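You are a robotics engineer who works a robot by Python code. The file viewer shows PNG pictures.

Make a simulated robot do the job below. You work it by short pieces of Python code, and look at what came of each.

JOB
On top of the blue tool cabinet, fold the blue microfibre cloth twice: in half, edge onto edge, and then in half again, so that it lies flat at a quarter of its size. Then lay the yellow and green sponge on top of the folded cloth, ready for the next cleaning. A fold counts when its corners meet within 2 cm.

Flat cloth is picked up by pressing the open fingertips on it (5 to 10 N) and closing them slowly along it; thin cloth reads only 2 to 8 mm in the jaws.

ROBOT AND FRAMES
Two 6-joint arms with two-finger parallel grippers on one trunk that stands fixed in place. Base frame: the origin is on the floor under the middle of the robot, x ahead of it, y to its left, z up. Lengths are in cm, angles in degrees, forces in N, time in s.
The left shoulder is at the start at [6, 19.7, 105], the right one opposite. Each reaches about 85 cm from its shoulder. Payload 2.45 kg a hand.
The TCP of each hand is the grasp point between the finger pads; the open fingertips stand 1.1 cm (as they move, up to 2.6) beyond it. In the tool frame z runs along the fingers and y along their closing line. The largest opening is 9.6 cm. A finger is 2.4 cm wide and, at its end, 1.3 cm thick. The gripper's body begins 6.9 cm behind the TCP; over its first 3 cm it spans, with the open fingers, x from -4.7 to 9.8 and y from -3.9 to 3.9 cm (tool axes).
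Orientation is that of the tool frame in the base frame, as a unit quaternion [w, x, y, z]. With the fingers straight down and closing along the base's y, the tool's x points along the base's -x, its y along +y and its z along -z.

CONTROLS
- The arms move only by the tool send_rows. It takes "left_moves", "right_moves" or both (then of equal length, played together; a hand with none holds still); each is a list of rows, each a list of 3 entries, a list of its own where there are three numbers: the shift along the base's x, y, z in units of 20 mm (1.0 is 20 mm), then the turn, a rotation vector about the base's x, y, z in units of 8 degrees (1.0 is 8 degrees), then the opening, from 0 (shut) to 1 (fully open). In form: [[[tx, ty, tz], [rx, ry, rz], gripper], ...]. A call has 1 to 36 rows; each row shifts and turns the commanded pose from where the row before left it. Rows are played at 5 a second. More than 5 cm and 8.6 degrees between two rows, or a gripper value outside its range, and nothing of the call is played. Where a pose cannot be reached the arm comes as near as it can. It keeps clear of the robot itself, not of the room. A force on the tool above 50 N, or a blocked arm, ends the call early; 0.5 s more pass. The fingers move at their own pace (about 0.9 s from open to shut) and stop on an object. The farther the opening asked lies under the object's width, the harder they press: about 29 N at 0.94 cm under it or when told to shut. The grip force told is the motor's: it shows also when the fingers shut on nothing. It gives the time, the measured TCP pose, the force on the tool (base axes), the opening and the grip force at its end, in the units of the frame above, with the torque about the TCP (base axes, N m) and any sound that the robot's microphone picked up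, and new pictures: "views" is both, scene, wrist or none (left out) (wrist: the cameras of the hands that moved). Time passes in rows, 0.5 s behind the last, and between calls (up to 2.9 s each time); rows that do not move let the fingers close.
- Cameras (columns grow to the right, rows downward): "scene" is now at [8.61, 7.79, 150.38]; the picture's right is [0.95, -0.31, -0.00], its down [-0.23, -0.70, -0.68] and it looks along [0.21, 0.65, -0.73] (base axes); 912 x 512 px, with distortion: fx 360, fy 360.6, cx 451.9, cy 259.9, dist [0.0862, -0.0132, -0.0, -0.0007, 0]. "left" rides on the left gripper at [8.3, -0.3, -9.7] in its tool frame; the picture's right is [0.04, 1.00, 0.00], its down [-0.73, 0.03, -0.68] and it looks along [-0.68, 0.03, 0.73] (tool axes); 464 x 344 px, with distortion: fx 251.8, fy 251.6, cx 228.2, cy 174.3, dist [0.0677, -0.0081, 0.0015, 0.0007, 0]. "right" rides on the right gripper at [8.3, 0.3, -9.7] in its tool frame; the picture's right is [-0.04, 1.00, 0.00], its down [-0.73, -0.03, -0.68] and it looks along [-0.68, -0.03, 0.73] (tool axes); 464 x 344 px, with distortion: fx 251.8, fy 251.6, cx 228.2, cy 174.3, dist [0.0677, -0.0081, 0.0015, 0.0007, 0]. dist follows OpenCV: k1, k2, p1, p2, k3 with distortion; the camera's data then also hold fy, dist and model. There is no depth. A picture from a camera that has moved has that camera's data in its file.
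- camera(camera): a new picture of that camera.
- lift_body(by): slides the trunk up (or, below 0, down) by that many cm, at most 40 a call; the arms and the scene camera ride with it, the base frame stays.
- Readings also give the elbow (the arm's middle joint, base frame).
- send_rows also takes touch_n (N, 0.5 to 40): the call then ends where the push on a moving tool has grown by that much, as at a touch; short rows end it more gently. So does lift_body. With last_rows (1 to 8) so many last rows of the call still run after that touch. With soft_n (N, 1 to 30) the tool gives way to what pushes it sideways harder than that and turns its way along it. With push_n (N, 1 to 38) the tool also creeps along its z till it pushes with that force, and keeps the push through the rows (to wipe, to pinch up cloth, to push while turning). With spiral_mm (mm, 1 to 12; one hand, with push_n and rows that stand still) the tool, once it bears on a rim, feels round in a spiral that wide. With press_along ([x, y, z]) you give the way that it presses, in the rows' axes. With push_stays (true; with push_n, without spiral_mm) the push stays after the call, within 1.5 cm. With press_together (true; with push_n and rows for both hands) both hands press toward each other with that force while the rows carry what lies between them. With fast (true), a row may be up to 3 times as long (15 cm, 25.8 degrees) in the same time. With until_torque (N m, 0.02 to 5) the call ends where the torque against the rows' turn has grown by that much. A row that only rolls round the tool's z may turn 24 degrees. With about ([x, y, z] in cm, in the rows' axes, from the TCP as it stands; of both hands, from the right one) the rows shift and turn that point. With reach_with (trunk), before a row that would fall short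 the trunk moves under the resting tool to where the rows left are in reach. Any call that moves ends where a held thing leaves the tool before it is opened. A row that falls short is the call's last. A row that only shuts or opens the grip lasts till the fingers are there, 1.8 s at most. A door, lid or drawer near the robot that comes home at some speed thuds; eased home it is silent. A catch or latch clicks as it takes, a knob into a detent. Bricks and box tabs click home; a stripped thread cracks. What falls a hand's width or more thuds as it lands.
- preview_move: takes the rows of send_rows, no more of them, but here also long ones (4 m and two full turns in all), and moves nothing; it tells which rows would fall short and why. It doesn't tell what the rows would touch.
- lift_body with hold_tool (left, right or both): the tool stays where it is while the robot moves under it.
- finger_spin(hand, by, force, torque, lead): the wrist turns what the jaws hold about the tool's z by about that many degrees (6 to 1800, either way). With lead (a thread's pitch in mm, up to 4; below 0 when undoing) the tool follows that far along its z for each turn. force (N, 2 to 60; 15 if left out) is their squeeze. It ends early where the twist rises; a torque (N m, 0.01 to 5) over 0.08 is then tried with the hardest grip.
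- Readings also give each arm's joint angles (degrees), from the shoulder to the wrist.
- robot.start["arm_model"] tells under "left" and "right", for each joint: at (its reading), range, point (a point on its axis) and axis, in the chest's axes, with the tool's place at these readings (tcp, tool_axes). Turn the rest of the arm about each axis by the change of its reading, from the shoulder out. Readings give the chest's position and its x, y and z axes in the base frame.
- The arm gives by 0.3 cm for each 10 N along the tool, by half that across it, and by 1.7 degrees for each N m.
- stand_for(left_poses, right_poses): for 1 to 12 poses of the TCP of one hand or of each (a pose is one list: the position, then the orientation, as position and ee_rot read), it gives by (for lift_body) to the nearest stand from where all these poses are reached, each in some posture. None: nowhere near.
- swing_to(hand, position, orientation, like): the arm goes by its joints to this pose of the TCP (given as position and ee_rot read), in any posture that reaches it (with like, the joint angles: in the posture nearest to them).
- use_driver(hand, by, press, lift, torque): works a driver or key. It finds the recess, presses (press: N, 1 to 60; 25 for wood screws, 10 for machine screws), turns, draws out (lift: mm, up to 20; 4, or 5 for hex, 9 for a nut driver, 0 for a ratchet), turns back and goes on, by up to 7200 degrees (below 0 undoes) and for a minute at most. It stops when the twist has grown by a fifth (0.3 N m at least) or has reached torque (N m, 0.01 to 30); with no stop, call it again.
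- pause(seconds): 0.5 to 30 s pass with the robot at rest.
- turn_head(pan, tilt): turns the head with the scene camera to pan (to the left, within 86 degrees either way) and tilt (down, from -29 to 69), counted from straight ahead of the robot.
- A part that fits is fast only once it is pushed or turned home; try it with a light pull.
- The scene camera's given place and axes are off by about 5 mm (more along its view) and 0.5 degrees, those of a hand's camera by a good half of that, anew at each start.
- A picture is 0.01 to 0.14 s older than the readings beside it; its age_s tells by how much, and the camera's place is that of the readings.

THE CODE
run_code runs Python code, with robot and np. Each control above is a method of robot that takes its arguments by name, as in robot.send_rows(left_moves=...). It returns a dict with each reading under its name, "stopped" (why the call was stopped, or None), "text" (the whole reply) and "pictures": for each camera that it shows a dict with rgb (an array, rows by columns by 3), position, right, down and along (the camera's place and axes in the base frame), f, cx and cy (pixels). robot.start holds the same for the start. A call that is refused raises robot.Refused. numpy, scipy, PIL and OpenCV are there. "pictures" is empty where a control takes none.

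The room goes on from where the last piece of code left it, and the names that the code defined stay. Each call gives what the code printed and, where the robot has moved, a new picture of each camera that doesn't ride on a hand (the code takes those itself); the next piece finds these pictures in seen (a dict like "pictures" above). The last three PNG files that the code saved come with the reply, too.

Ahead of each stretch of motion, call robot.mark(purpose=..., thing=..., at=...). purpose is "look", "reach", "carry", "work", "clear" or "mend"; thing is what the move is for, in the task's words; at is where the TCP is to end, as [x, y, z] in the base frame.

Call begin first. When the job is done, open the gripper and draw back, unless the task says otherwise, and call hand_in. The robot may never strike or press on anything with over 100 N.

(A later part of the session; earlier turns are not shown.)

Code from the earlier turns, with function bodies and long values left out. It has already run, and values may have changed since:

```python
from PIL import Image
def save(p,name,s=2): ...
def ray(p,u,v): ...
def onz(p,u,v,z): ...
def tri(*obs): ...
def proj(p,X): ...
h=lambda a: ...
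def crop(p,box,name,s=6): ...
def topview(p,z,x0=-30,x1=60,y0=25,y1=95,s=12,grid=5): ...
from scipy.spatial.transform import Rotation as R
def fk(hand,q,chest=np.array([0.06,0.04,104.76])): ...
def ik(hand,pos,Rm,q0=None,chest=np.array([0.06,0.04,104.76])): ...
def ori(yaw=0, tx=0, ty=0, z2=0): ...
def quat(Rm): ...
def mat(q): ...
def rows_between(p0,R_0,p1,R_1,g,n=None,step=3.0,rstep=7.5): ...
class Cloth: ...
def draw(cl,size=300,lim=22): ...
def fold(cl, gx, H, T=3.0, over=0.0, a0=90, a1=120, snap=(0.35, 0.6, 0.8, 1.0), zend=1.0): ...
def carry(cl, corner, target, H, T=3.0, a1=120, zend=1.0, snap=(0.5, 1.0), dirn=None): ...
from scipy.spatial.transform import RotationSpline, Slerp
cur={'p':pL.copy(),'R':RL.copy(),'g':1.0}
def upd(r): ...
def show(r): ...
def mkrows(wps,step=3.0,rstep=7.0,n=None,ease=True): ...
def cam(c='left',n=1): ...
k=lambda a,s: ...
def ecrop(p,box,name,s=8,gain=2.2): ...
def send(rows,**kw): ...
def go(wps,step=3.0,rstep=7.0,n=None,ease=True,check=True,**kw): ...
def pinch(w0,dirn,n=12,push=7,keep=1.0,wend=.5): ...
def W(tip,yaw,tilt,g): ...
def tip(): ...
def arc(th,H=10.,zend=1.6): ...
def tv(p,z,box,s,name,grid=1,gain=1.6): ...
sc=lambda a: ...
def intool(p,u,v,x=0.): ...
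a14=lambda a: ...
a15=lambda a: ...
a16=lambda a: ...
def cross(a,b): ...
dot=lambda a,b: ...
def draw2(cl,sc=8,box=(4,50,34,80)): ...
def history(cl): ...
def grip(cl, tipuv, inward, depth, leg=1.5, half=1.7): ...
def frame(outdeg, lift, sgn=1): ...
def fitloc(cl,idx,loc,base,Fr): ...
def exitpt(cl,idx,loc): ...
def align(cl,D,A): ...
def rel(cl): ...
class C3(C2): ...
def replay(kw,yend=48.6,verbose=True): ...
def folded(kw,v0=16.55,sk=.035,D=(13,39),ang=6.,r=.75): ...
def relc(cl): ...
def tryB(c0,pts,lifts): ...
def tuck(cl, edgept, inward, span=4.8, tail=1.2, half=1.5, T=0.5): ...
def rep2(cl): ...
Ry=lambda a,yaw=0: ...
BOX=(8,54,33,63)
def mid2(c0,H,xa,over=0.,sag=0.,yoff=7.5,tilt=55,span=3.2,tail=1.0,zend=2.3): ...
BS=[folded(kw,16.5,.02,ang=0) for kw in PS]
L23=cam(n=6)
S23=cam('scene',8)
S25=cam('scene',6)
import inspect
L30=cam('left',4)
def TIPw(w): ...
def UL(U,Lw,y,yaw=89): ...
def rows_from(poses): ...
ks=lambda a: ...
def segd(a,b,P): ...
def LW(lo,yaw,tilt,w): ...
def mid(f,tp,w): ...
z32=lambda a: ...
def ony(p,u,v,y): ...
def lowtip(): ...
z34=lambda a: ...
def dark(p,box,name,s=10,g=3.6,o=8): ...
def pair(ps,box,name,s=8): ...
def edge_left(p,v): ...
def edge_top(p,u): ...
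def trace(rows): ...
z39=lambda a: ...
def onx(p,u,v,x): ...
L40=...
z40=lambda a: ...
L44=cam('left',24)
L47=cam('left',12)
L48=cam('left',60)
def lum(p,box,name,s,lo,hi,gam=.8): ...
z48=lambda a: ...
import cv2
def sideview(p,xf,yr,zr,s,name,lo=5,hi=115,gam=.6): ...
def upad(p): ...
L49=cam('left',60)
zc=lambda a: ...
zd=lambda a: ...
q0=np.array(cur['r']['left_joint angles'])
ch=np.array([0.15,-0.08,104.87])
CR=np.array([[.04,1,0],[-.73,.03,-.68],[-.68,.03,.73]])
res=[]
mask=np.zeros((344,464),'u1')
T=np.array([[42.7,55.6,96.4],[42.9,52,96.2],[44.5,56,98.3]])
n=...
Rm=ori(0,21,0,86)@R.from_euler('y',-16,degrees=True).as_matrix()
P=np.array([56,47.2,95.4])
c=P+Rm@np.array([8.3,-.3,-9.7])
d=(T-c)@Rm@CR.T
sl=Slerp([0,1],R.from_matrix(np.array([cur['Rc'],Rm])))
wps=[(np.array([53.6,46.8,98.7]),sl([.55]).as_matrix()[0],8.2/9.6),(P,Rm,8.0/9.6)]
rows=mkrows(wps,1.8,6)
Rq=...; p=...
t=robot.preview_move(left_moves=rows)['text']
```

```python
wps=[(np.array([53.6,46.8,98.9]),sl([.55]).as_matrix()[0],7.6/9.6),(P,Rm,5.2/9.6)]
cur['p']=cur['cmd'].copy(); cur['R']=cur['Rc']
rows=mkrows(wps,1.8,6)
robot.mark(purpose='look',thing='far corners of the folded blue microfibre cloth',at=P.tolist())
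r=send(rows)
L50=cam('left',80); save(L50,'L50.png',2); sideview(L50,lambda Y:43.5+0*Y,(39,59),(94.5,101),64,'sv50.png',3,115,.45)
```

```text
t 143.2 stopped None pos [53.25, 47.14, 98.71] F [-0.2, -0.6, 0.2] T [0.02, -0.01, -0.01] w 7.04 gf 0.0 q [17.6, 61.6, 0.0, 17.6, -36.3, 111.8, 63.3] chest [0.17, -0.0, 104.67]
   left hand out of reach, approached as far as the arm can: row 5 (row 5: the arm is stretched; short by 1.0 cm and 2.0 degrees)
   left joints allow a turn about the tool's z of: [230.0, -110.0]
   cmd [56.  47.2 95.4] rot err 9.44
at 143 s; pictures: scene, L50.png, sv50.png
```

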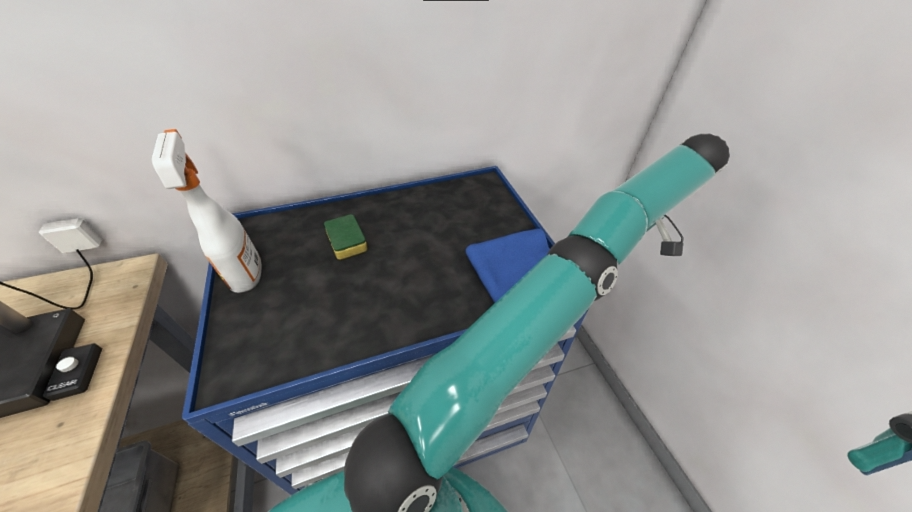

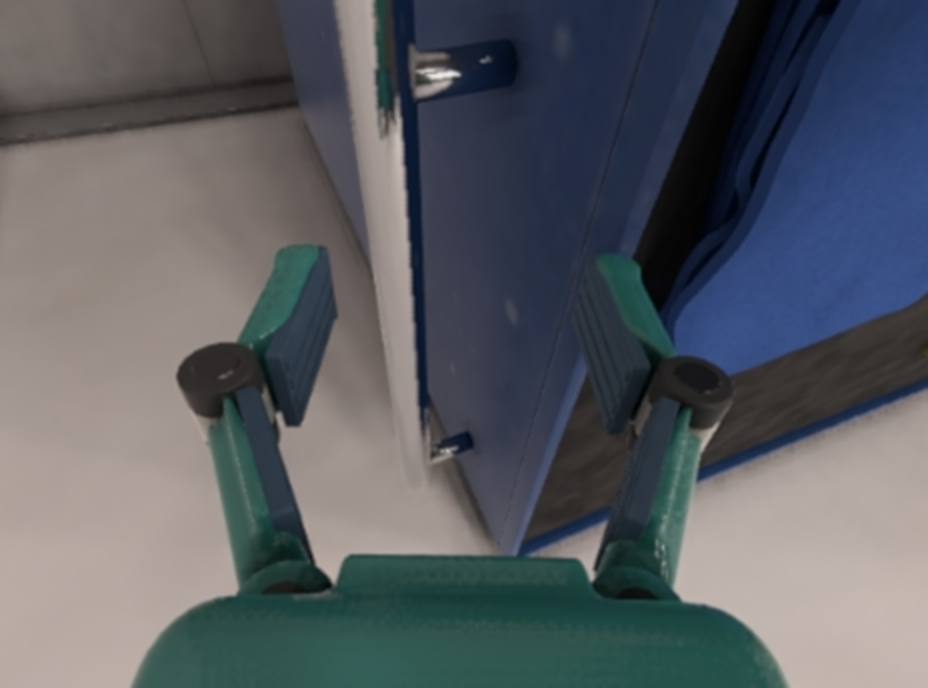

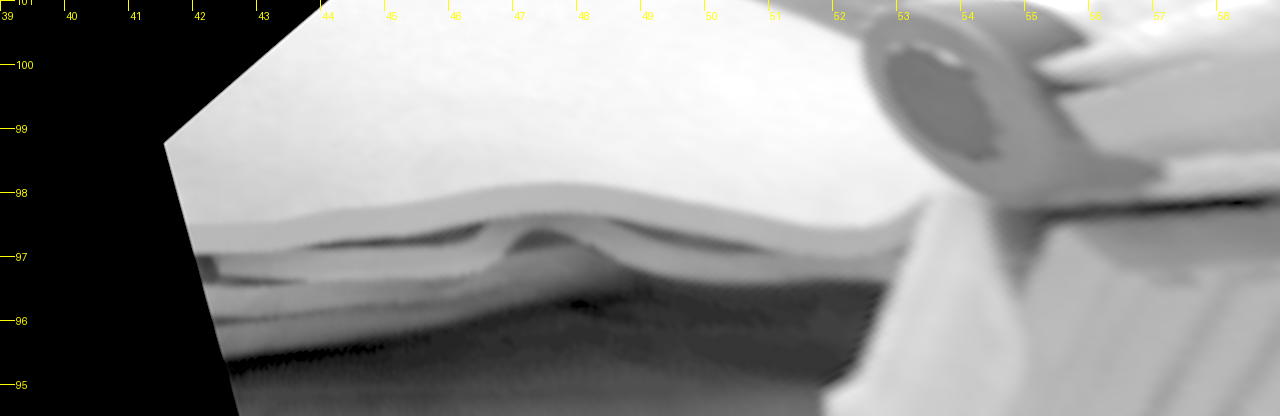

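```python
r=cur['r']; cur['cmd']=np.array(r['left_position'],float); cur['Rc']=mat(r['left_ee_rot']); cur['g']=r['left_width']/9.6
print(L50['position'])
for n in ('L22','L23','L24','L25','L26','L27','L28','L29'):
    p=globals()[n]; print(n,np.round(p['position'],1),np.round(p['along'],2))
ims=[]
for p in (S23,S25,L23,L30):
    tv(p,96.6,(27,49,36,58),28,'a.png',gain=2.0); ims.append(np.array(Image.open('a.png')))
Image.fromarray(np.concatenate([np.concatenate(ims[:2],1),np.concatenate(ims[2:],1)],0)).save('old.png')
lum(L50,(310,0,440,180),'L50c.png',6,3,90,.45)
```

```text
[ 56.86  37.76 106.34]
L22 [ 46.9  28.8 115.9] [-0.03  0.76 -0.65]
L23 [ 23.9  36.6 117.3] [ 0.    0.68 -0.73]
L24 [ 14.4  39.4 110.2] [ 0.07  0.68 -0.73]
L25 [ 15.7  39.3 108.8] [ 0.06  0.68 -0.73]
L26 [ 34.2  38.7 122. ] [-0.18  0.68 -0.71]
L27 [ 48.8  37.7 108.5] [-0.47  0.69 -0.55]
L28 [ 48.6  36.3 108.4] [-0.47  0.69 -0.55]
L29 [ 47.6  36.5 109.4] [-0.47  0.69 -0.55]
at 143 s; pictures: a.png, old.png, L50c.png
```

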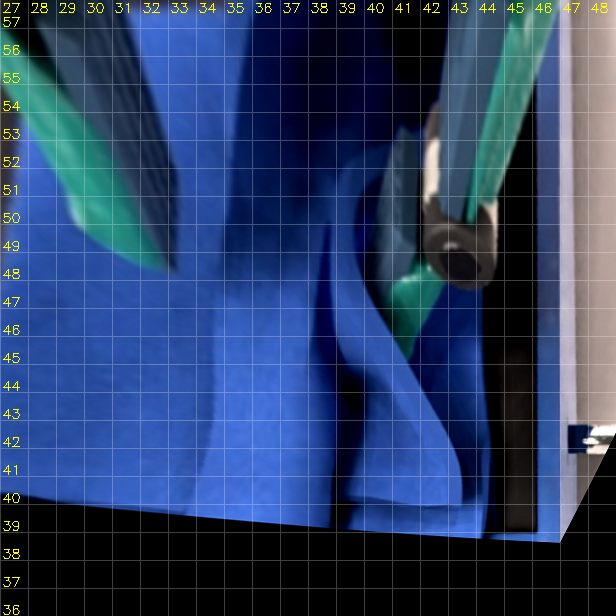

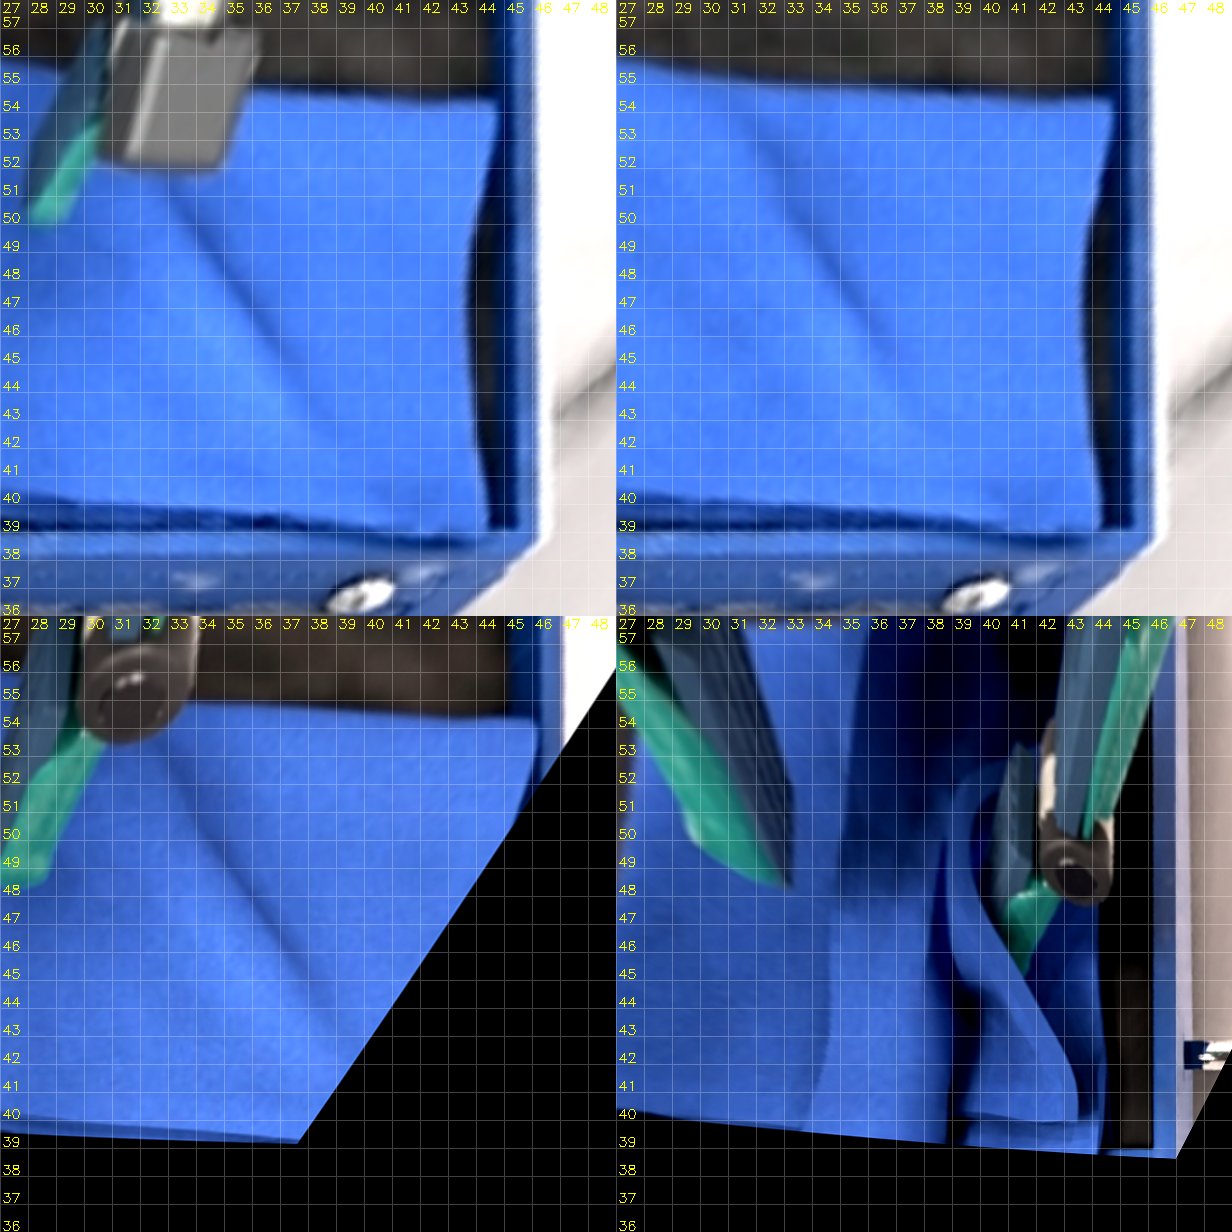

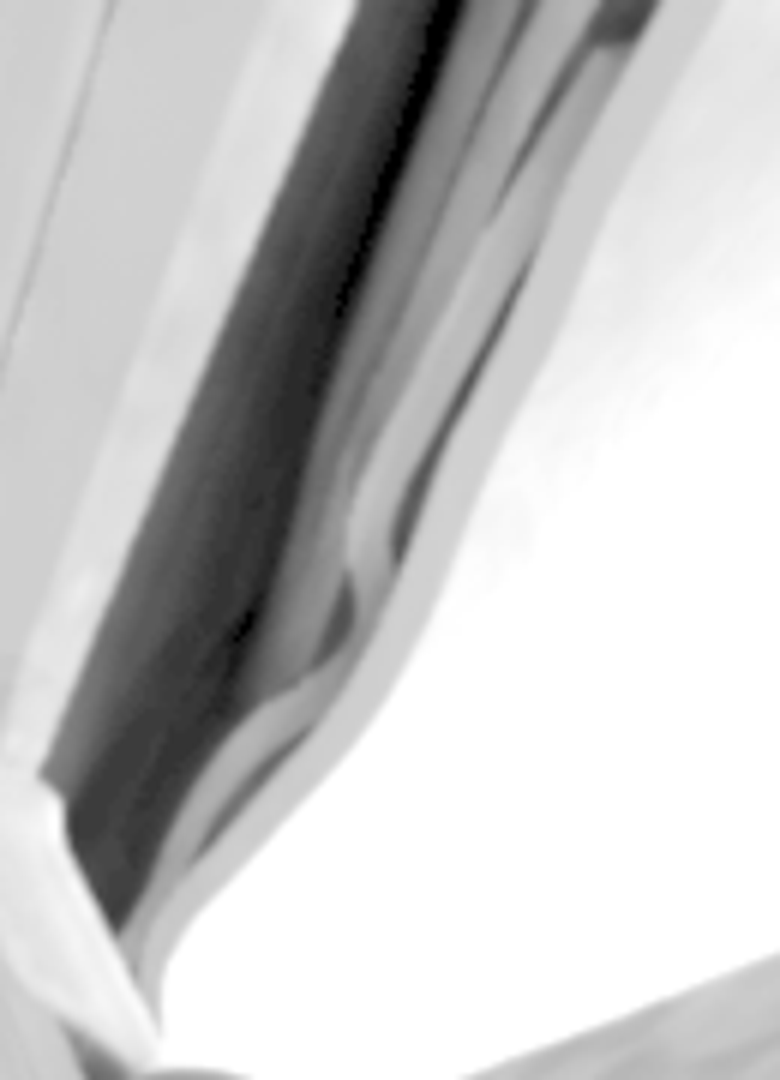

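```python
q0=np.array(cur['r']['left_joint angles'])
def fmask(w):
    m=np.zeros((344,464),'u1'); s=(8.8-w)*18.5/1.0*0.92
    Lp=np.array([(112,124),(146,124),(153,165),(128,225),(150,280),(105,300),(55,200),(62,180),(92,175)],float); Rp=np.array([(310,280),(325,228),(302,165),(313,130),(342,132),(365,185),(398,195),(396,220),(350,300)],float)
    Lp[:,0]+=np.where(Lp[:,1]<260,s,s*.3); Rp[:,0]-=np.where(Rp[:,1]<260,s,s*.3)
    cv2.fillPoly(m,[Lp.astype(int),Rp.astype(int),np.array([(60,344),(105,295),(165,276),(295,276),(355,295),(400,344)])],1)
    return cv2.dilate(m,np.ones((13,13),'u1'))
T=np.array([[42.3,55.6,96.4],[42.6,52,96.2],[44.5,56,98.3]]); res=[]
for w in (7.0,5.0):
 mask=fmask(w)
 for yaw in (75,88,100,115):
  for tilt in (0,8,16,22):
   for pit in (10,20,30,40):
    Rm=ori(0,tilt,0,yaw)@R.from_euler('y',-pit,degrees=True).as_matrix()
    for x in (53,54.5,56,57.5):
     for y in (45,47,49,51):
      for z in (93,94.5,96,97.5,99):
       P=np.array([x,y,z],float); c=P+Rm@np.array([8.3,-.3,-9.7]); ratio=(c[2]-96.2)/(c[0]-42.3)
       if ratio>.38 or ratio<.24: continue
       d=(T-c)@Rm@CR.T; uv=np.c_[228+252*d[:,0]/d[:,2],174+252*d[:,1]/d[:,2]].astype(int)
       if (uv<8).any() or (uv[:,0]>450).any() or (uv[:,1]>335).any() or mask[uv[:,1],uv[:,0]].any(): continue
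       pts=np.array([P+Rm@np.array([xx,s*(yy+w/2),zz]) for xx in(-1.4,1.4) for s in(-1,1) for yy,zz in((0,2.3),(1.3,2),(2.8,-2))]+[P+Rm@np.array([xx,yy,-6.9]) for xx in(-4.7,9.8) for yy in(-3.9,3.9)])
       if ((pts[:,0]<48.5)&(pts[:,2]<98.5)).any() or pts[:,2].min()<91: continue
       cost=np.linalg.norm(P-cur['cmd'])/2.5+np.degrees(R.from_matrix(Rm@cur['Rc'].T).magnitude())/7
       res.append((cost,yaw,tilt,pit,x,y,z,w,ratio,np.linalg.norm(c-T[0]),uv.tolist()))
res.sort(); n=0
for e in res[:200]:
    Rm=ori(0,e[2],0,e[1])@R.from_euler('y',-e[3],degrees=True).as_matrix(); q,err=ik('left',np.array(e[4:7],float),Rm,q0,ch)
    if err<.05 and q[3]>35 and abs(q[5])<110: print(np.round(e[:10],2),e[10],q.round(0)); n+=1
    if n>9: break
```

```text
[ 2.3  88.   22.   10.   54.5  45.   94.5   5.    0.38 26.14] [[359, 213], [373, 191], [350, 242]] [ 16.  57.   0.  37. -35.  99.  72.]
[ 3.22 88.   16.   10.   56.   45.   94.5   5.    0.38 26.61] [[380, 222], [398, 201], [370, 250]] [ 16.  55.   0.  41. -33.  92.  74.]
[ 3.22 88.   16.   10.   56.   45.   94.5   7.    0.38 26.61] [[380, 222], [398, 201], [370, 250]] [ 16.  55.   0.  41. -33.  92.  74.]
[ 3.5  88.   22.   20.   56.   45.   96.    5.    0.35 27.52] [[360, 175], [377, 155], [350, 201]] [ 13.  57.   0.  38. -44.  97.  75.]
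[ 3.53 88.   16.   20.   56.   47.   96.    5.    0.38 25.63] [[380, 179], [401, 157], [366, 207]] [ 15.  52.   0.  47. -43.  88.  77.]
[  3.58 100.    22.    30.    54.5   47.    97.5    5.     0.32  26.26] [[320, 154], [339, 135], [308, 179]] [ 13.  58.   0.  38. -50. 101.  84.]
[ 3.7  88.   16.   20.   56.   49.   96.    5.    0.38 24.12] [[394, 168], [420, 142], [379, 198]] [ 17.  54.   0.  42. -43.  89.  74.]
[ 3.7  88.   16.   20.   56.   49.   96.    7.    0.38 24.12] [[394, 168], [420, 142], [379, 198]] [ 17.  54.   0.  42. -43.  89.  74.]
[ 3.74 88.   16.   20.   54.5  47.   94.5   5.    0.31 24.47] [[373, 199], [395, 179], [358, 228]] [ 16.  49.   0.  56. -43.  83.  81.]
[ 3.75 88.   16.   20.   56.   45.   96.    5.    0.38 27.21] [[368, 188], [386, 169], [355, 214]] [ 13.  51.   0.  51. -43.  87.  80.]
at 143 s; pictures: none, as the robot has not moved
```

```python
Rm=ori(0,15,0,88)@R.from_euler('y',-21,degrees=True).as_matrix(); P=np.array([55.5,48,95.3])
c=P+Rm@np.array([8.3,-.3,-9.7]); d=(T-c)@Rm@CR.T; print(c,(c[2]-96.2)/(c[0]-42.3),np.c_[228+252*d[:,0]/d[:,2],174+252*d[:,1]/d[:,2]].round())
robot.mark(purpose='look',thing='far corners of the folded blue microfibre cloth',at=P.tolist())
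r=go([(P,Rm,5.8/9.6)],n=5)
if r:
    L51=cam('left',100); save(L51,'L51.png',2); sideview(L51,lambda Y:43.5+0*Y,(41,61),(94.5,101),64,'sv51.png',3,115,.45); lum(L51,(345,90,464,260),'L51c.png',7,3,90,.45)
```

```text
[ 56.97  36.72 101.1 ] 0.33375135816241736 [[387. 184.]
 [412. 162.]
 [372. 214.]]
t 144.9 stopped None pos [55.6, 47.72, 95.32] F [0.4, -1.0, -0.2] T [0.04, -0.01, 0.01] w 5.78 gf 0.0 q [15.3, 49.8, 0.0, 51.3, -43.9, 84.5, 78.9] chest [0.19, 0.01, 104.69]
   left joints allow a turn about the tool's z of: [250.0, -90.0]
   cmd [55.5 48.  95.3] rot err 0.21
at 145 s; pictures: scene, L51.png, sv51.png, L51c.png
```

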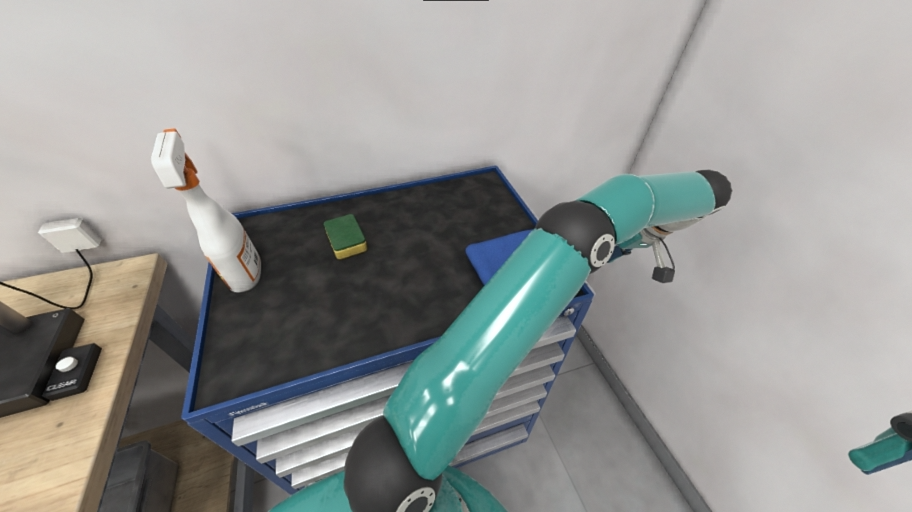

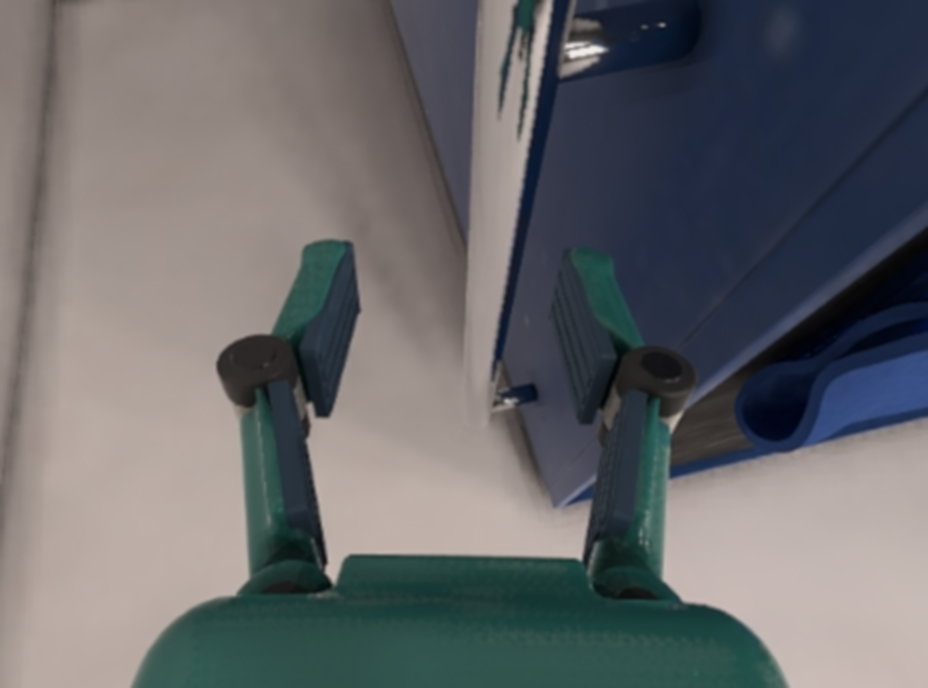

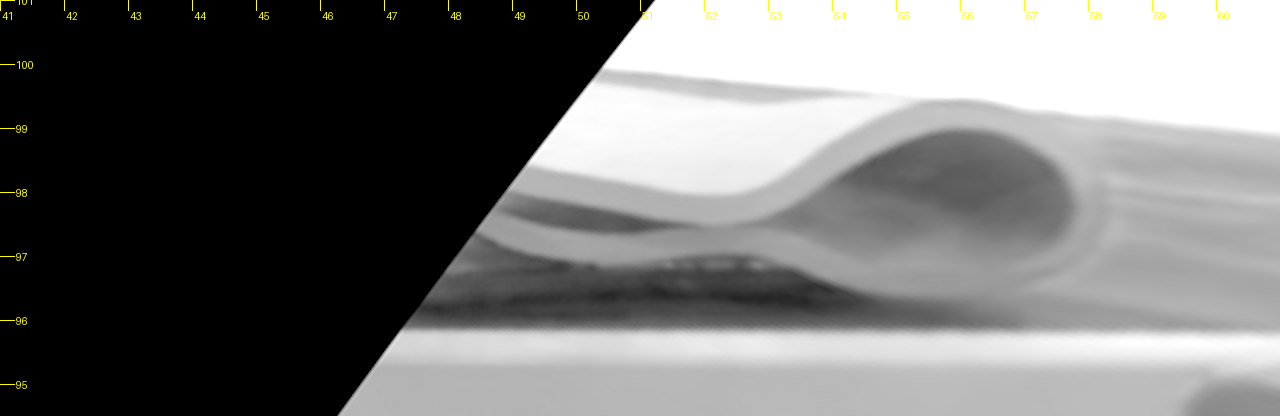

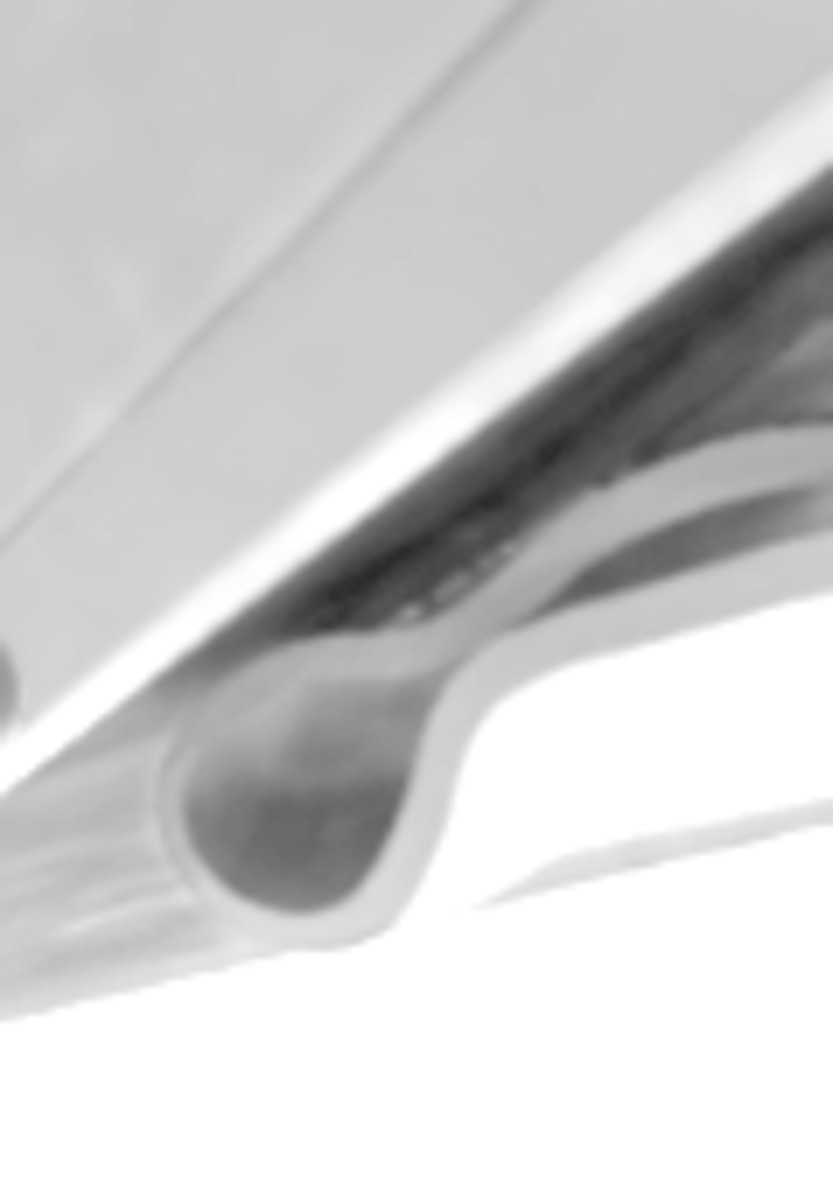

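```python
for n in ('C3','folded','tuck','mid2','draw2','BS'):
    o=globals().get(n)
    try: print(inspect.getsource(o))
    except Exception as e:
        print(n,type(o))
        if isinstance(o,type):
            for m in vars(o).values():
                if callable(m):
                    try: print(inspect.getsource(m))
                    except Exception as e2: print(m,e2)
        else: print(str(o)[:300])
import os; print(os.cpu_count())
try:
    import numba; print('numba')
except Exception as e: print(e)
import shutil; print(shutil.which('gcc'),shutil.which('cc'))
```

```text
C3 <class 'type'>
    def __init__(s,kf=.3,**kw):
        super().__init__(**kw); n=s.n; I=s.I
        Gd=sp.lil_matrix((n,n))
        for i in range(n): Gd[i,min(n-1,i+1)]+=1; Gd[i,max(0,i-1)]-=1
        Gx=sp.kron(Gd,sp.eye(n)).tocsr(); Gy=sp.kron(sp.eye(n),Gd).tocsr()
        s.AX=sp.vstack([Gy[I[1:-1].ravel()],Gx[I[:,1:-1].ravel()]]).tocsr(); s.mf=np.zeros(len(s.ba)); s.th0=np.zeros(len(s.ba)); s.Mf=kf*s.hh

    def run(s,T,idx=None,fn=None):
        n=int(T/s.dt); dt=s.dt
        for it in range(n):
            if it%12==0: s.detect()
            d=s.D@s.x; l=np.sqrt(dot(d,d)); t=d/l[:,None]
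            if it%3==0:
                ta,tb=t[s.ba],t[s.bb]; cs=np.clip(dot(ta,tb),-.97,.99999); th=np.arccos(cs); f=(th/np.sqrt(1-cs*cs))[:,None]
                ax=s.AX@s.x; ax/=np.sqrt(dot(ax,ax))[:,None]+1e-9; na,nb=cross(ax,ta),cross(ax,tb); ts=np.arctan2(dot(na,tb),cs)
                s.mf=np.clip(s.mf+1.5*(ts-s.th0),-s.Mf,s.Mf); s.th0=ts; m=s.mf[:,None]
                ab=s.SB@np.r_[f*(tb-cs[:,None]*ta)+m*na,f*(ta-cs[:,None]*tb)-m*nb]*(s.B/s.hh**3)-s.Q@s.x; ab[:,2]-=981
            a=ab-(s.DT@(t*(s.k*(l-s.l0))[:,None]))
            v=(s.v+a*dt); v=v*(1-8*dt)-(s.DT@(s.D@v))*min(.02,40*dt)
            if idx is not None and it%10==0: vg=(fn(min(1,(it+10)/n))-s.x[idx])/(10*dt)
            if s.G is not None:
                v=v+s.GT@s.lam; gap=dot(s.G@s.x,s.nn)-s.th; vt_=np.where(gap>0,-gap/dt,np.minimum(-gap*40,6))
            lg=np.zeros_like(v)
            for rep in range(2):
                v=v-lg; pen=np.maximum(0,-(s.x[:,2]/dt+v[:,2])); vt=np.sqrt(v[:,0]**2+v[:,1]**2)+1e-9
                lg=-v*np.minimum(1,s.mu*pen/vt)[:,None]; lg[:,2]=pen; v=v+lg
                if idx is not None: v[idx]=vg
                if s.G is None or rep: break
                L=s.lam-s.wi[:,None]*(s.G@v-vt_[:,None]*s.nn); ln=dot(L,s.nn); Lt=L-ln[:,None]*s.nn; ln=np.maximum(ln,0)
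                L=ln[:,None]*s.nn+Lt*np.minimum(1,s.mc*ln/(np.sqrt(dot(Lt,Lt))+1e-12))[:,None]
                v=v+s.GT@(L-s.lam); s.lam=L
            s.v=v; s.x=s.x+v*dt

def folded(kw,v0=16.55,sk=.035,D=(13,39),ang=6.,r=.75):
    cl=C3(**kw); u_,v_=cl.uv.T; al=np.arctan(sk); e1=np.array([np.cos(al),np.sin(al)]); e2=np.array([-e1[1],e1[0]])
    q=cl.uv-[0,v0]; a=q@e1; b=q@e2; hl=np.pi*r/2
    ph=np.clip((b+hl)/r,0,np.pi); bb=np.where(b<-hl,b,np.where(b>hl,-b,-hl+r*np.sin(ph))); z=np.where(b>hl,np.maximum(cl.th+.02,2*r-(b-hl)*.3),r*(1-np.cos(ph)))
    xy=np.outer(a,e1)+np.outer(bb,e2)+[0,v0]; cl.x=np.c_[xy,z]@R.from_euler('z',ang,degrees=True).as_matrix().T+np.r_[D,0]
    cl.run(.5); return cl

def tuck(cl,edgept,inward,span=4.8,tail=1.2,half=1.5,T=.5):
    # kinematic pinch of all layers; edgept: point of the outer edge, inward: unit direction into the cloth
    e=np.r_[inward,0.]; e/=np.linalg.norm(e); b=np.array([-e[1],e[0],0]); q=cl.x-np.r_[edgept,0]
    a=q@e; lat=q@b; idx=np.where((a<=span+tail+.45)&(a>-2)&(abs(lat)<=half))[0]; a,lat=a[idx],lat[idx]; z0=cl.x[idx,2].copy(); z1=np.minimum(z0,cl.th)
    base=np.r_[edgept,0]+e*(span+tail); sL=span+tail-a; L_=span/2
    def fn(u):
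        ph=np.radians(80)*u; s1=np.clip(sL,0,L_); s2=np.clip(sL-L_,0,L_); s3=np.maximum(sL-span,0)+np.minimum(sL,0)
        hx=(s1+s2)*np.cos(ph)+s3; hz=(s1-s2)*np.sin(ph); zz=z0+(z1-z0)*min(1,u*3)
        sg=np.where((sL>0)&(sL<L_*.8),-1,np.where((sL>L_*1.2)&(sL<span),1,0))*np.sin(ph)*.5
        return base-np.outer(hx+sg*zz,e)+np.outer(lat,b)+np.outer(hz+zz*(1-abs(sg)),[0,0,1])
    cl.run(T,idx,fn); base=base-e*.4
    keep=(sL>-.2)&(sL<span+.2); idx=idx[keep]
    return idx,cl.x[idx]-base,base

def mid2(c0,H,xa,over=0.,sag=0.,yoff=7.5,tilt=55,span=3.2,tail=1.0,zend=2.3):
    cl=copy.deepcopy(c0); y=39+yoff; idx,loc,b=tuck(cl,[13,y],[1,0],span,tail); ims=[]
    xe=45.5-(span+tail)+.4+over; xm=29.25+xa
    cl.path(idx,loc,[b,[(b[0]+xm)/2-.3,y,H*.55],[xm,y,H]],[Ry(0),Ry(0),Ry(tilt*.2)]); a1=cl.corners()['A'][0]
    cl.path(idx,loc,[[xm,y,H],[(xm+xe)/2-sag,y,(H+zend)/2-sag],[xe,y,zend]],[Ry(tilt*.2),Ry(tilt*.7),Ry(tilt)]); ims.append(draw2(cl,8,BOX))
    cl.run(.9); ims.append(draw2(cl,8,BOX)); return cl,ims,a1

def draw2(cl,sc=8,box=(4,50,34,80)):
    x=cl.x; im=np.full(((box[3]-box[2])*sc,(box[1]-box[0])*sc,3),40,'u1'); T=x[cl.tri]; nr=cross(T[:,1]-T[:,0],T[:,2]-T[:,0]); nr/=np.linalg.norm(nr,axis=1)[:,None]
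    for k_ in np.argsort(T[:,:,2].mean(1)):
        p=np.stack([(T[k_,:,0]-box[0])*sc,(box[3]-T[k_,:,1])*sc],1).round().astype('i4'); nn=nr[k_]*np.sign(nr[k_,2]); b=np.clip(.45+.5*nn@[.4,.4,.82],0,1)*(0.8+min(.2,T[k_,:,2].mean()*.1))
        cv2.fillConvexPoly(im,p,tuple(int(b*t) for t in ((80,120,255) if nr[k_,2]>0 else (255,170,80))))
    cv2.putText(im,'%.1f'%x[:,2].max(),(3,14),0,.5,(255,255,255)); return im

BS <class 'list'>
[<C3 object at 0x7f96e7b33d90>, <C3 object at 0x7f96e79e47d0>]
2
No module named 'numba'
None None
at 145 s; pictures: none, as the robot has not moved
```

```python
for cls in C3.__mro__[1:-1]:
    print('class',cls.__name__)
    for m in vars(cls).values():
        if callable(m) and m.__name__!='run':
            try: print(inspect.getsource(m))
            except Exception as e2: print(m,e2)
for c in BS: print({k_:v for k_,v in vars(c).items() if np.isscalar(v)}, c.corners())
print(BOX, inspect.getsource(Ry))
```

```text
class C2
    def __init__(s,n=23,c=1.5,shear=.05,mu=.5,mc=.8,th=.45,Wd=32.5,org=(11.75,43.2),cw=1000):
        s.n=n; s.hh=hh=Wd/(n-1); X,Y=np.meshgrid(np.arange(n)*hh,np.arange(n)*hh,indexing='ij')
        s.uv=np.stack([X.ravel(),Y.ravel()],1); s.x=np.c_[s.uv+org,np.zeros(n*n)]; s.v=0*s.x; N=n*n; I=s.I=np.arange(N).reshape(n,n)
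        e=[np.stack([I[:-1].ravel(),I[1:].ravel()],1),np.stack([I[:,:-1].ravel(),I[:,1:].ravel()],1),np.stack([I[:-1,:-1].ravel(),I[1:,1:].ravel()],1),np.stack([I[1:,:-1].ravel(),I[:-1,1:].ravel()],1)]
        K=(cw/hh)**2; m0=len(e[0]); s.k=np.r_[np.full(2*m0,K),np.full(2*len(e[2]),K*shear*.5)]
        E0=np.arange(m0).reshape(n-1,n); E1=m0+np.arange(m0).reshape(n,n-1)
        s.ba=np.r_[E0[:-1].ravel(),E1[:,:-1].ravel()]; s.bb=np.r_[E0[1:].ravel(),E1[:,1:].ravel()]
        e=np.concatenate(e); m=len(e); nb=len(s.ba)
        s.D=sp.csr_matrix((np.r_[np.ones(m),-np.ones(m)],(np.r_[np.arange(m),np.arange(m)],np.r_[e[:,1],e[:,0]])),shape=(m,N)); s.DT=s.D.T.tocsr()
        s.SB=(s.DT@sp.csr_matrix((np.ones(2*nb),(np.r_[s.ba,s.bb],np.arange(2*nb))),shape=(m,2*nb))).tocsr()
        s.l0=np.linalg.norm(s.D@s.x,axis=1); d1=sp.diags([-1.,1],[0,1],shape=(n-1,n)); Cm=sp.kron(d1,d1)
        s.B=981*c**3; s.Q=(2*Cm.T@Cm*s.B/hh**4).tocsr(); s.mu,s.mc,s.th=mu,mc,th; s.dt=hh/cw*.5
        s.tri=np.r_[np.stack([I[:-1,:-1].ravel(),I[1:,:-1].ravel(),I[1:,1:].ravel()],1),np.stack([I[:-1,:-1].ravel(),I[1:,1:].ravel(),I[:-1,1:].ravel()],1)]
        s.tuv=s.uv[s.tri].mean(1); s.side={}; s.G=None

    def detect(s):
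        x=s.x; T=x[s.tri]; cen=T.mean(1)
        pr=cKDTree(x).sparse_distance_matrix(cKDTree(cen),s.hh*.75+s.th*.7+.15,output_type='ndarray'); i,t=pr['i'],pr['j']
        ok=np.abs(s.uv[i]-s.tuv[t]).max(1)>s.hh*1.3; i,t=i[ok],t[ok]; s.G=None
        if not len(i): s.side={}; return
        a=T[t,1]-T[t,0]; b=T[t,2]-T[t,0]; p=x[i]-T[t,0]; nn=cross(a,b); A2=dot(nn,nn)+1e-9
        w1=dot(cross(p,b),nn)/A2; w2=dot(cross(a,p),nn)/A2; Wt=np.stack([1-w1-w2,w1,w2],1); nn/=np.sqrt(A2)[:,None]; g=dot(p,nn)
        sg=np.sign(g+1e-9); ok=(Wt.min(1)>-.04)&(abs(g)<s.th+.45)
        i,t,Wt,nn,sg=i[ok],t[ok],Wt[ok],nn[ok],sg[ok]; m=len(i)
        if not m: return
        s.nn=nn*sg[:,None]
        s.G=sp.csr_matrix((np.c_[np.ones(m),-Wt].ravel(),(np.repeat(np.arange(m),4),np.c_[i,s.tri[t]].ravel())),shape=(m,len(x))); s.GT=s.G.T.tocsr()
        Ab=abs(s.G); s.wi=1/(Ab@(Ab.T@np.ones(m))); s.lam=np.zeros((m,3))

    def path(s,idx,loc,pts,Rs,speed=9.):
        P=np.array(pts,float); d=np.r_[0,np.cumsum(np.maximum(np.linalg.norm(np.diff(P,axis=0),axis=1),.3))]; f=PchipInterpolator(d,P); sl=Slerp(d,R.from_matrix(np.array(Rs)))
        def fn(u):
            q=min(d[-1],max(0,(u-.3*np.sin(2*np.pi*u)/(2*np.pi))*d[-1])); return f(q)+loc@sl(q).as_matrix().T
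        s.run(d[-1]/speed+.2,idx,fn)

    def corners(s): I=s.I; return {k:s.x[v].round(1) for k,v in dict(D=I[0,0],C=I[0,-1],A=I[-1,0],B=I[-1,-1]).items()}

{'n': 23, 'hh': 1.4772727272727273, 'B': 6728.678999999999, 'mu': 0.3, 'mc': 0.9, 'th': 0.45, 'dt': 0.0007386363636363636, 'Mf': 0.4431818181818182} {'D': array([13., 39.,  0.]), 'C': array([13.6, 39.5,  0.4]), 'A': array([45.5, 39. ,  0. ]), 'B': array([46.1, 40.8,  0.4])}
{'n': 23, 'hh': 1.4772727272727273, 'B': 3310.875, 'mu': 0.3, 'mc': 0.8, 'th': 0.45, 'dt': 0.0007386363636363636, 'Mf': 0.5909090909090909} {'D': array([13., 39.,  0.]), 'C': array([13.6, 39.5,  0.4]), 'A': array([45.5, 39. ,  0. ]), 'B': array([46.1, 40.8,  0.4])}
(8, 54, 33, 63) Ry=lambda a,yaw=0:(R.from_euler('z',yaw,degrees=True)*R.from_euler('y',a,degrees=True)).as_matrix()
at 145 s; pictures: none, as the robot has not moved
```

```python
import copy,time
def quarter(kw,skew=.09):
    cl=C3(**kw); u_,v_=cl.uv.T; th=cl.th+.02
    b=v_-16.25; r=th/2*1.3; hl=np.pi*r/2; ph=np.clip((b+hl)/r,0,np.pi)
    y=np.where(b<-hl,b,np.where(b>hl,-b,-hl+r*np.sin(ph)))+16.25; z=np.where(b>hl,th,np.where(b<-hl,0,th/2*(1-np.cos(ph))))
    uf=16.25+skew*(y-2)*.8; a=uf-u_; Rr=1.15; hl=np.pi*(Rr-th/2)/2; rr=Rr-z; hl=np.pi*rr/2; ph=np.clip((a+hl)/rr,0,np.pi)
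    ax=np.pi*(Rr-th/2)/2
    xx=np.where(a<-hl,a-(-hl)-ax,np.where(a>hl,-(a-hl)-ax,-ax+rr*np.sin(ph)))
    zz=np.where(a<-hl,z,np.where(a>hl,np.maximum(2*Rr-(a-hl)*.25,3*th)-z,Rr-rr*np.cos(ph)))
    cl.x=np.c_[uf-xx+12,y+41,zz]; cl.run(.8); return cl
def rep(cl):
    I=cl.I; x=cl.x; m=cl.n//2; P=[x[I[-1,0]],x[I[-1,-1]],x[I[0,-1]],x[I[0,0]]]
    return 'Q-Q\' %s tips-A B%s C%s D%s A%s zmax %.1f'%((x[I[0,m]]-x[I[-1,m]]).round(2),(P[1]-P[0])[:2].round(1),(P[2]-P[0])[:2].round(1),(P[3]-P[0])[:2].round(1),P[0][:2].round(1),x[:,2].max())
t0=time.time()
QS=[quarter(kw) for kw in (dict(c=1.9,mu=.35,mc=.9,kf=.3,th=.4,shear=.02),dict(c=1.7,mu=.35,mc=.9,kf=.5,th=.4,shear=.005))]
for c in QS: print(rep(c))
print(time.time()-t0)
Image.fromarray(np.concatenate([draw2(c,20,(24,50,37,61)) for c in QS],1)).save('sim.png')
```

```text
Q-Q' [ 1.27 -0.44  0.46] tips-A B[ 0.7 -0.1] C[ 0.6 -0.2] D[-0.2 -0.2] A[44.2 41. ] zmax 2.3
Q-Q' [ 1.43 -0.4   0.31] tips-A B[ 0.7 -0.1] C[ 0.6 -0.1] D[-0.2 -0. ] A[44.2 41. ] zmax 1.3
5.606180667877197
at 145 s; pictures: sim.png
```

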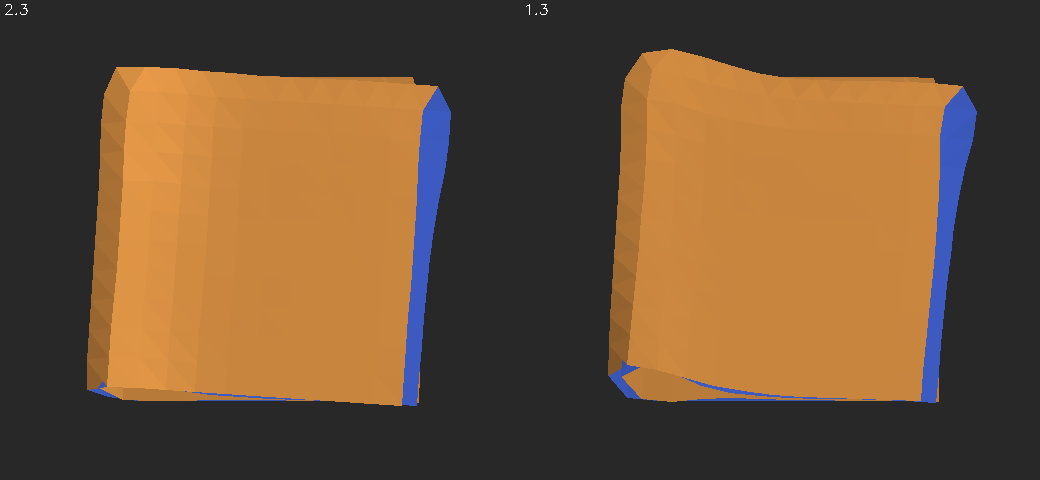

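```python
def trial(c0,pts,rots=None,rad=1.6):
    cl=copy.deepcopy(c0); I=cl.I; m=cl.n//2
    idx=np.where((cl.uv[:,0]<.1+cl.hh*1)&(abs(cl.uv[:,1]-16.25)<rad))[0]; b=cl.x[I[0,m]].copy(); loc=cl.x[idx]-b
    P=[b]+[b+np.array(p,float) for p in pts]; Rs=[Ry(0)]+[Ry(a) for a in (rots or [0]*len(pts))]
    cl.path(idx,loc,P,Rs,speed=6); mid=rep(cl); cl.run(.5); return cl,mid
t0=time.time()
QS=[QS[0],quarter(dict(c=2.0,mu=.35,mc=1.0,kf=.15,th=.4,shear=.1))]
for c in QS:
    print('start',rep(c))
    for nm,pts,ro in [('push',[(-1.5,0,0)],None),('lift3',[(-.5,0,3),(-2.3,0,3),(-1.8,0,.3)],[-12,-12,0]),('lift7',[(-1,0,4),(-4.5,0,7),(-3,0,3),(-1.8,0,.3)],[-15,-30,-12,0])]:
        cl,mid=trial(c,pts,ro); print(nm,'\n   held',mid,'\n   free',rep(cl))
print(time.time()-t0)
```

```text
start Q-Q' [ 1.27 -0.44  0.46] tips-A B[ 0.7 -0.1] C[ 0.6 -0.2] D[-0.2 -0.2] A[44.2 41. ] zmax 2.3
push 
   held Q-Q' [-0.02 -0.5   0.46] tips-A B[ 0.7 -0. ] C[ 0.7 -0.2] D[-0.1 -0.2] A[44.2 41. ] zmax 2.3 
   free Q-Q' [ 0.59 -0.25  0.67] tips-A B[0.7 0. ] C[ 0.7 -0.1] D[-0.1 -0.1] A[44.2 41. ] zmax 2.3
lift3 
   held Q-Q' [-0.42 -0.47  0.77] tips-A B[ 0.8 -0.1] C[ 0.8 -0.1] D[-0.  -0.1] A[44.2 41. ] zmax 2.2 
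   free Q-Q' [ 0.26 -0.03  0.59] tips-A B[0.8 0.1] C[0.8 0.1] D[-0.   0.2] A[44.2 41. ] zmax 2.2
lift7 
   held Q-Q' [-0.74 -0.17  0.73] tips-A B[ 0.8 -0.4] C[0.8 0.1] D[-0.  0.] A[44.2 41. ] zmax 2.0 
   free Q-Q' [-0.17  0.38  0.51] tips-A B[ 0.8 -0.1] C[0.8 0.4] D[-0.1  0.5] A[44.2 41. ] zmax 2.1
start Q-Q' [ 1.26 -0.8   1.84] tips-A B[0.8 0. ] C[ 0.8 -0.3] D[ 0.1 -0.5] A[44.2 40.9] zmax 2.6
push 
   held Q-Q' [-0.11 -0.85  1.84] tips-A B[0.7 0.1] C[ 0.8 -0.2] D[-0.1 -0.4] A[44.2 40.9] zmax 2.5 
   free Q-Q' [ 0.35 -0.68  1.97] tips-A B[0.7 0.1] C[ 0.7 -0.2] D[-0.3 -0.4] A[44.2 40.9] zmax 2.4
lift3 
   held Q-Q' [-0.43 -0.84  2.14] tips-A B[0.9 0.3] C[1.  0.2] D[0.1 0.2] A[44.2 40.9] zmax 2.5 
   free Q-Q' [ 0.11 -0.41  2.4 ] tips-A B[0.8 0.3] C[0.9 0.3] D[-0.   0.2] A[44.2 41. ] zmax 2.8
lift7 
   held Q-Q' [-0.51 -0.95  2.15] tips-A B[1.  0.4] C[1.1 1.4] D[0.2 1.4] A[44.2 40.9] zmax 3.0 
   free Q-Q' [-0.53  0.29  2.43] tips-A B[1.  0.4] C[1.1 1.3] D[0.1 1.2] A[44.2 41. ] zmax 3.1
42.184096574783325
at 145 s; pictures: none, as the robot has not moved
```

```python
o=np.array([8.3,-.3,-9.7])
def tool_of(p,uv,x):
    oo,d=ray(p,*uv); B_=np.array([p['right'],p['down'],p['along']]); dc=B_@d; dt=CR.T@dc; t=(x-o[0])/dt[0]; return o+t*dt
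for uv in [(627,270),(655,266),(676,276),(683,298),(700,327),(722,365)]: print(uv,tool_of(L49,k(uv,2),1.1).round(2))
q0=np.array(cur['r']['left_joint angles'])
def back(p,Rm,w):  # p: where the lowest point of the rear (-x) finger is
    return (np.array(p,float)-(w/2+.55)*Rm[:,1]-TIPw(w)*Rm[:,2],Rm,w/9.6)
for tilt,pit in [(10,0),(10,8),(6,8),(10,14)]:
    Rm=ori(0,tilt,0,90)@R.from_euler('y',-pit,degrees=True).as_matrix()
    print(tilt,pit,[ik('left',back(p,Rm,5.8)[0],Rm,q0,ch)[0].round(0) for p in [(48.5,55,98),(46.3,55.9,97.3),(43.4,55.9,96.9)]])
S51=cam('scene',20)
```

```text
(627, 270) [1.1  4.39 1.19]
(655, 266) [1.1  5.17 1.41]
(676, 276) [1.1  5.57 0.98]
(683, 298) [1.1  5.44 0.06]
(700, 327) [ 1.1   5.47 -1.01]
(722, 365) [ 1.1   5.48 -2.21]
10 0 [array([ 29.,  58.,   0.,  13., -23., 105.,  56.]), array([ 31.,  52.,   0.,  26., -23., 100.,  57.]), array([ 33.,  42.,   0.,  47., -22.,  89.,  59.])]
10 8 [array([ 26.,  50.,   0.,  33., -30.,  94.,  62.]), array([ 28.,  44.,   0.,  45., -29.,  87.,  63.]), array([ 30.,  37.,   0.,  58., -30.,  81.,  65.])]
6 8 [array([ 27.,  44.,   0.,  43., -28.,  86.,  64.]), array([ 29.,  40.,   0.,  52., -28.,  81.,  65.]), array([ 31.,  34.,   0.,  64., -28.,  75.,  66.])]
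10 14 [array([ 24.,  45.,   0.,  45., -35.,  86.,  68.]), array([ 26.,  40.,   0.,  54., -35.,  81.,  69.]), array([ 28.,  35.,   0.,  66., -36.,  76.,  71.])]
at 145 s; pictures: none, as the robot has not moved
```

```python
w=5.8; Rn=ori(0,2,0,90)@R.from_euler('y',-7,degrees=True).as_matrix()
sl=Slerp([0,1],R.from_matrix(np.array([cur['Rc'],Rn])))
wps=[back((50.6,52.6,97.2),sl([.5]).as_matrix()[0],w),back((48.2,55.5,98.3),sl([.9]).as_matrix()[0],w),back((46.1,56.25,97.6),Rn,w)]
cur['p']=cur['cmd'].copy(); cur['R']=cur['Rc']
rows=mkrows(wps,1.8,6)
p=cur['cmd'].copy(); Rq=cur['Rc']
for r_ in rows:
    p=p+2*np.array(r_[0]); Rq=R.from_rotvec(np.array(r_[1])*8,degrees=True).as_matrix()@Rq
    print(p.round(1),'nose',(p+Rq@np.array([0,w/2+.55,TIPw(w)])).round(2))
t=robot.preview_move(left_moves=rows+[[[-1.5,0,-.3],[0,0,0],w/9.6]])['text']; print(t)
if 'every row is in reach' in t:
    robot.mark(purpose='reach',thing='overhanging end of the folded blue microfibre cloth',at=wps[-1][0].tolist())
    r=send(rows,)
    L52=cam('left',20); S52=cam('scene',20); save(L52,'L52.png',2); ecrop(S52,(455,200,605,320),'S52z.png',7)
```

```text
[55.4 48.6 96. ] nose [51.63 49.52 94.8 ]
[55.3 49.4 96.7] nose [51.5  50.2  95.45]
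[55.  50.3 97.6] nose [51.25 51.02 96.15]
[54.6 51.3 98.4] nose [50.87 51.98 96.84]
[54.1 52.5 99.1] nose [50.38 53.05 97.43]
[53.2 53.7 99.8] nose [49.6  54.22 97.99]
[ 52.3  54.8 100.2] nose [48.69 55.16 98.29]
[ 51.4  55.4 100.3] nose [47.82 55.7  98.25]
[ 50.5  55.7 100. ] nose [46.95 56.04 97.98]
[49.6 56.  99.7] nose [46.1  56.25 97.6 ]
every row is in reach
t 147.2 stopped None pos [49.59, 55.59, 99.59] F [-0.3, 0.4, 0.0] T [-0.03, 0.02, -0.01] w 5.78 gf 0.1 q [29.8, 35.5, 0.0, 57.5, -25.4, 75.8, 64.3] chest [0.18, 0.01, 104.69]
   left joints allow a turn about the tool's z of: [230.0, -100.0]
   cmd [49.62 55.98 99.68] rot err 0.31
at 147 s; pictures: scene, L52.png, S52z.png
```

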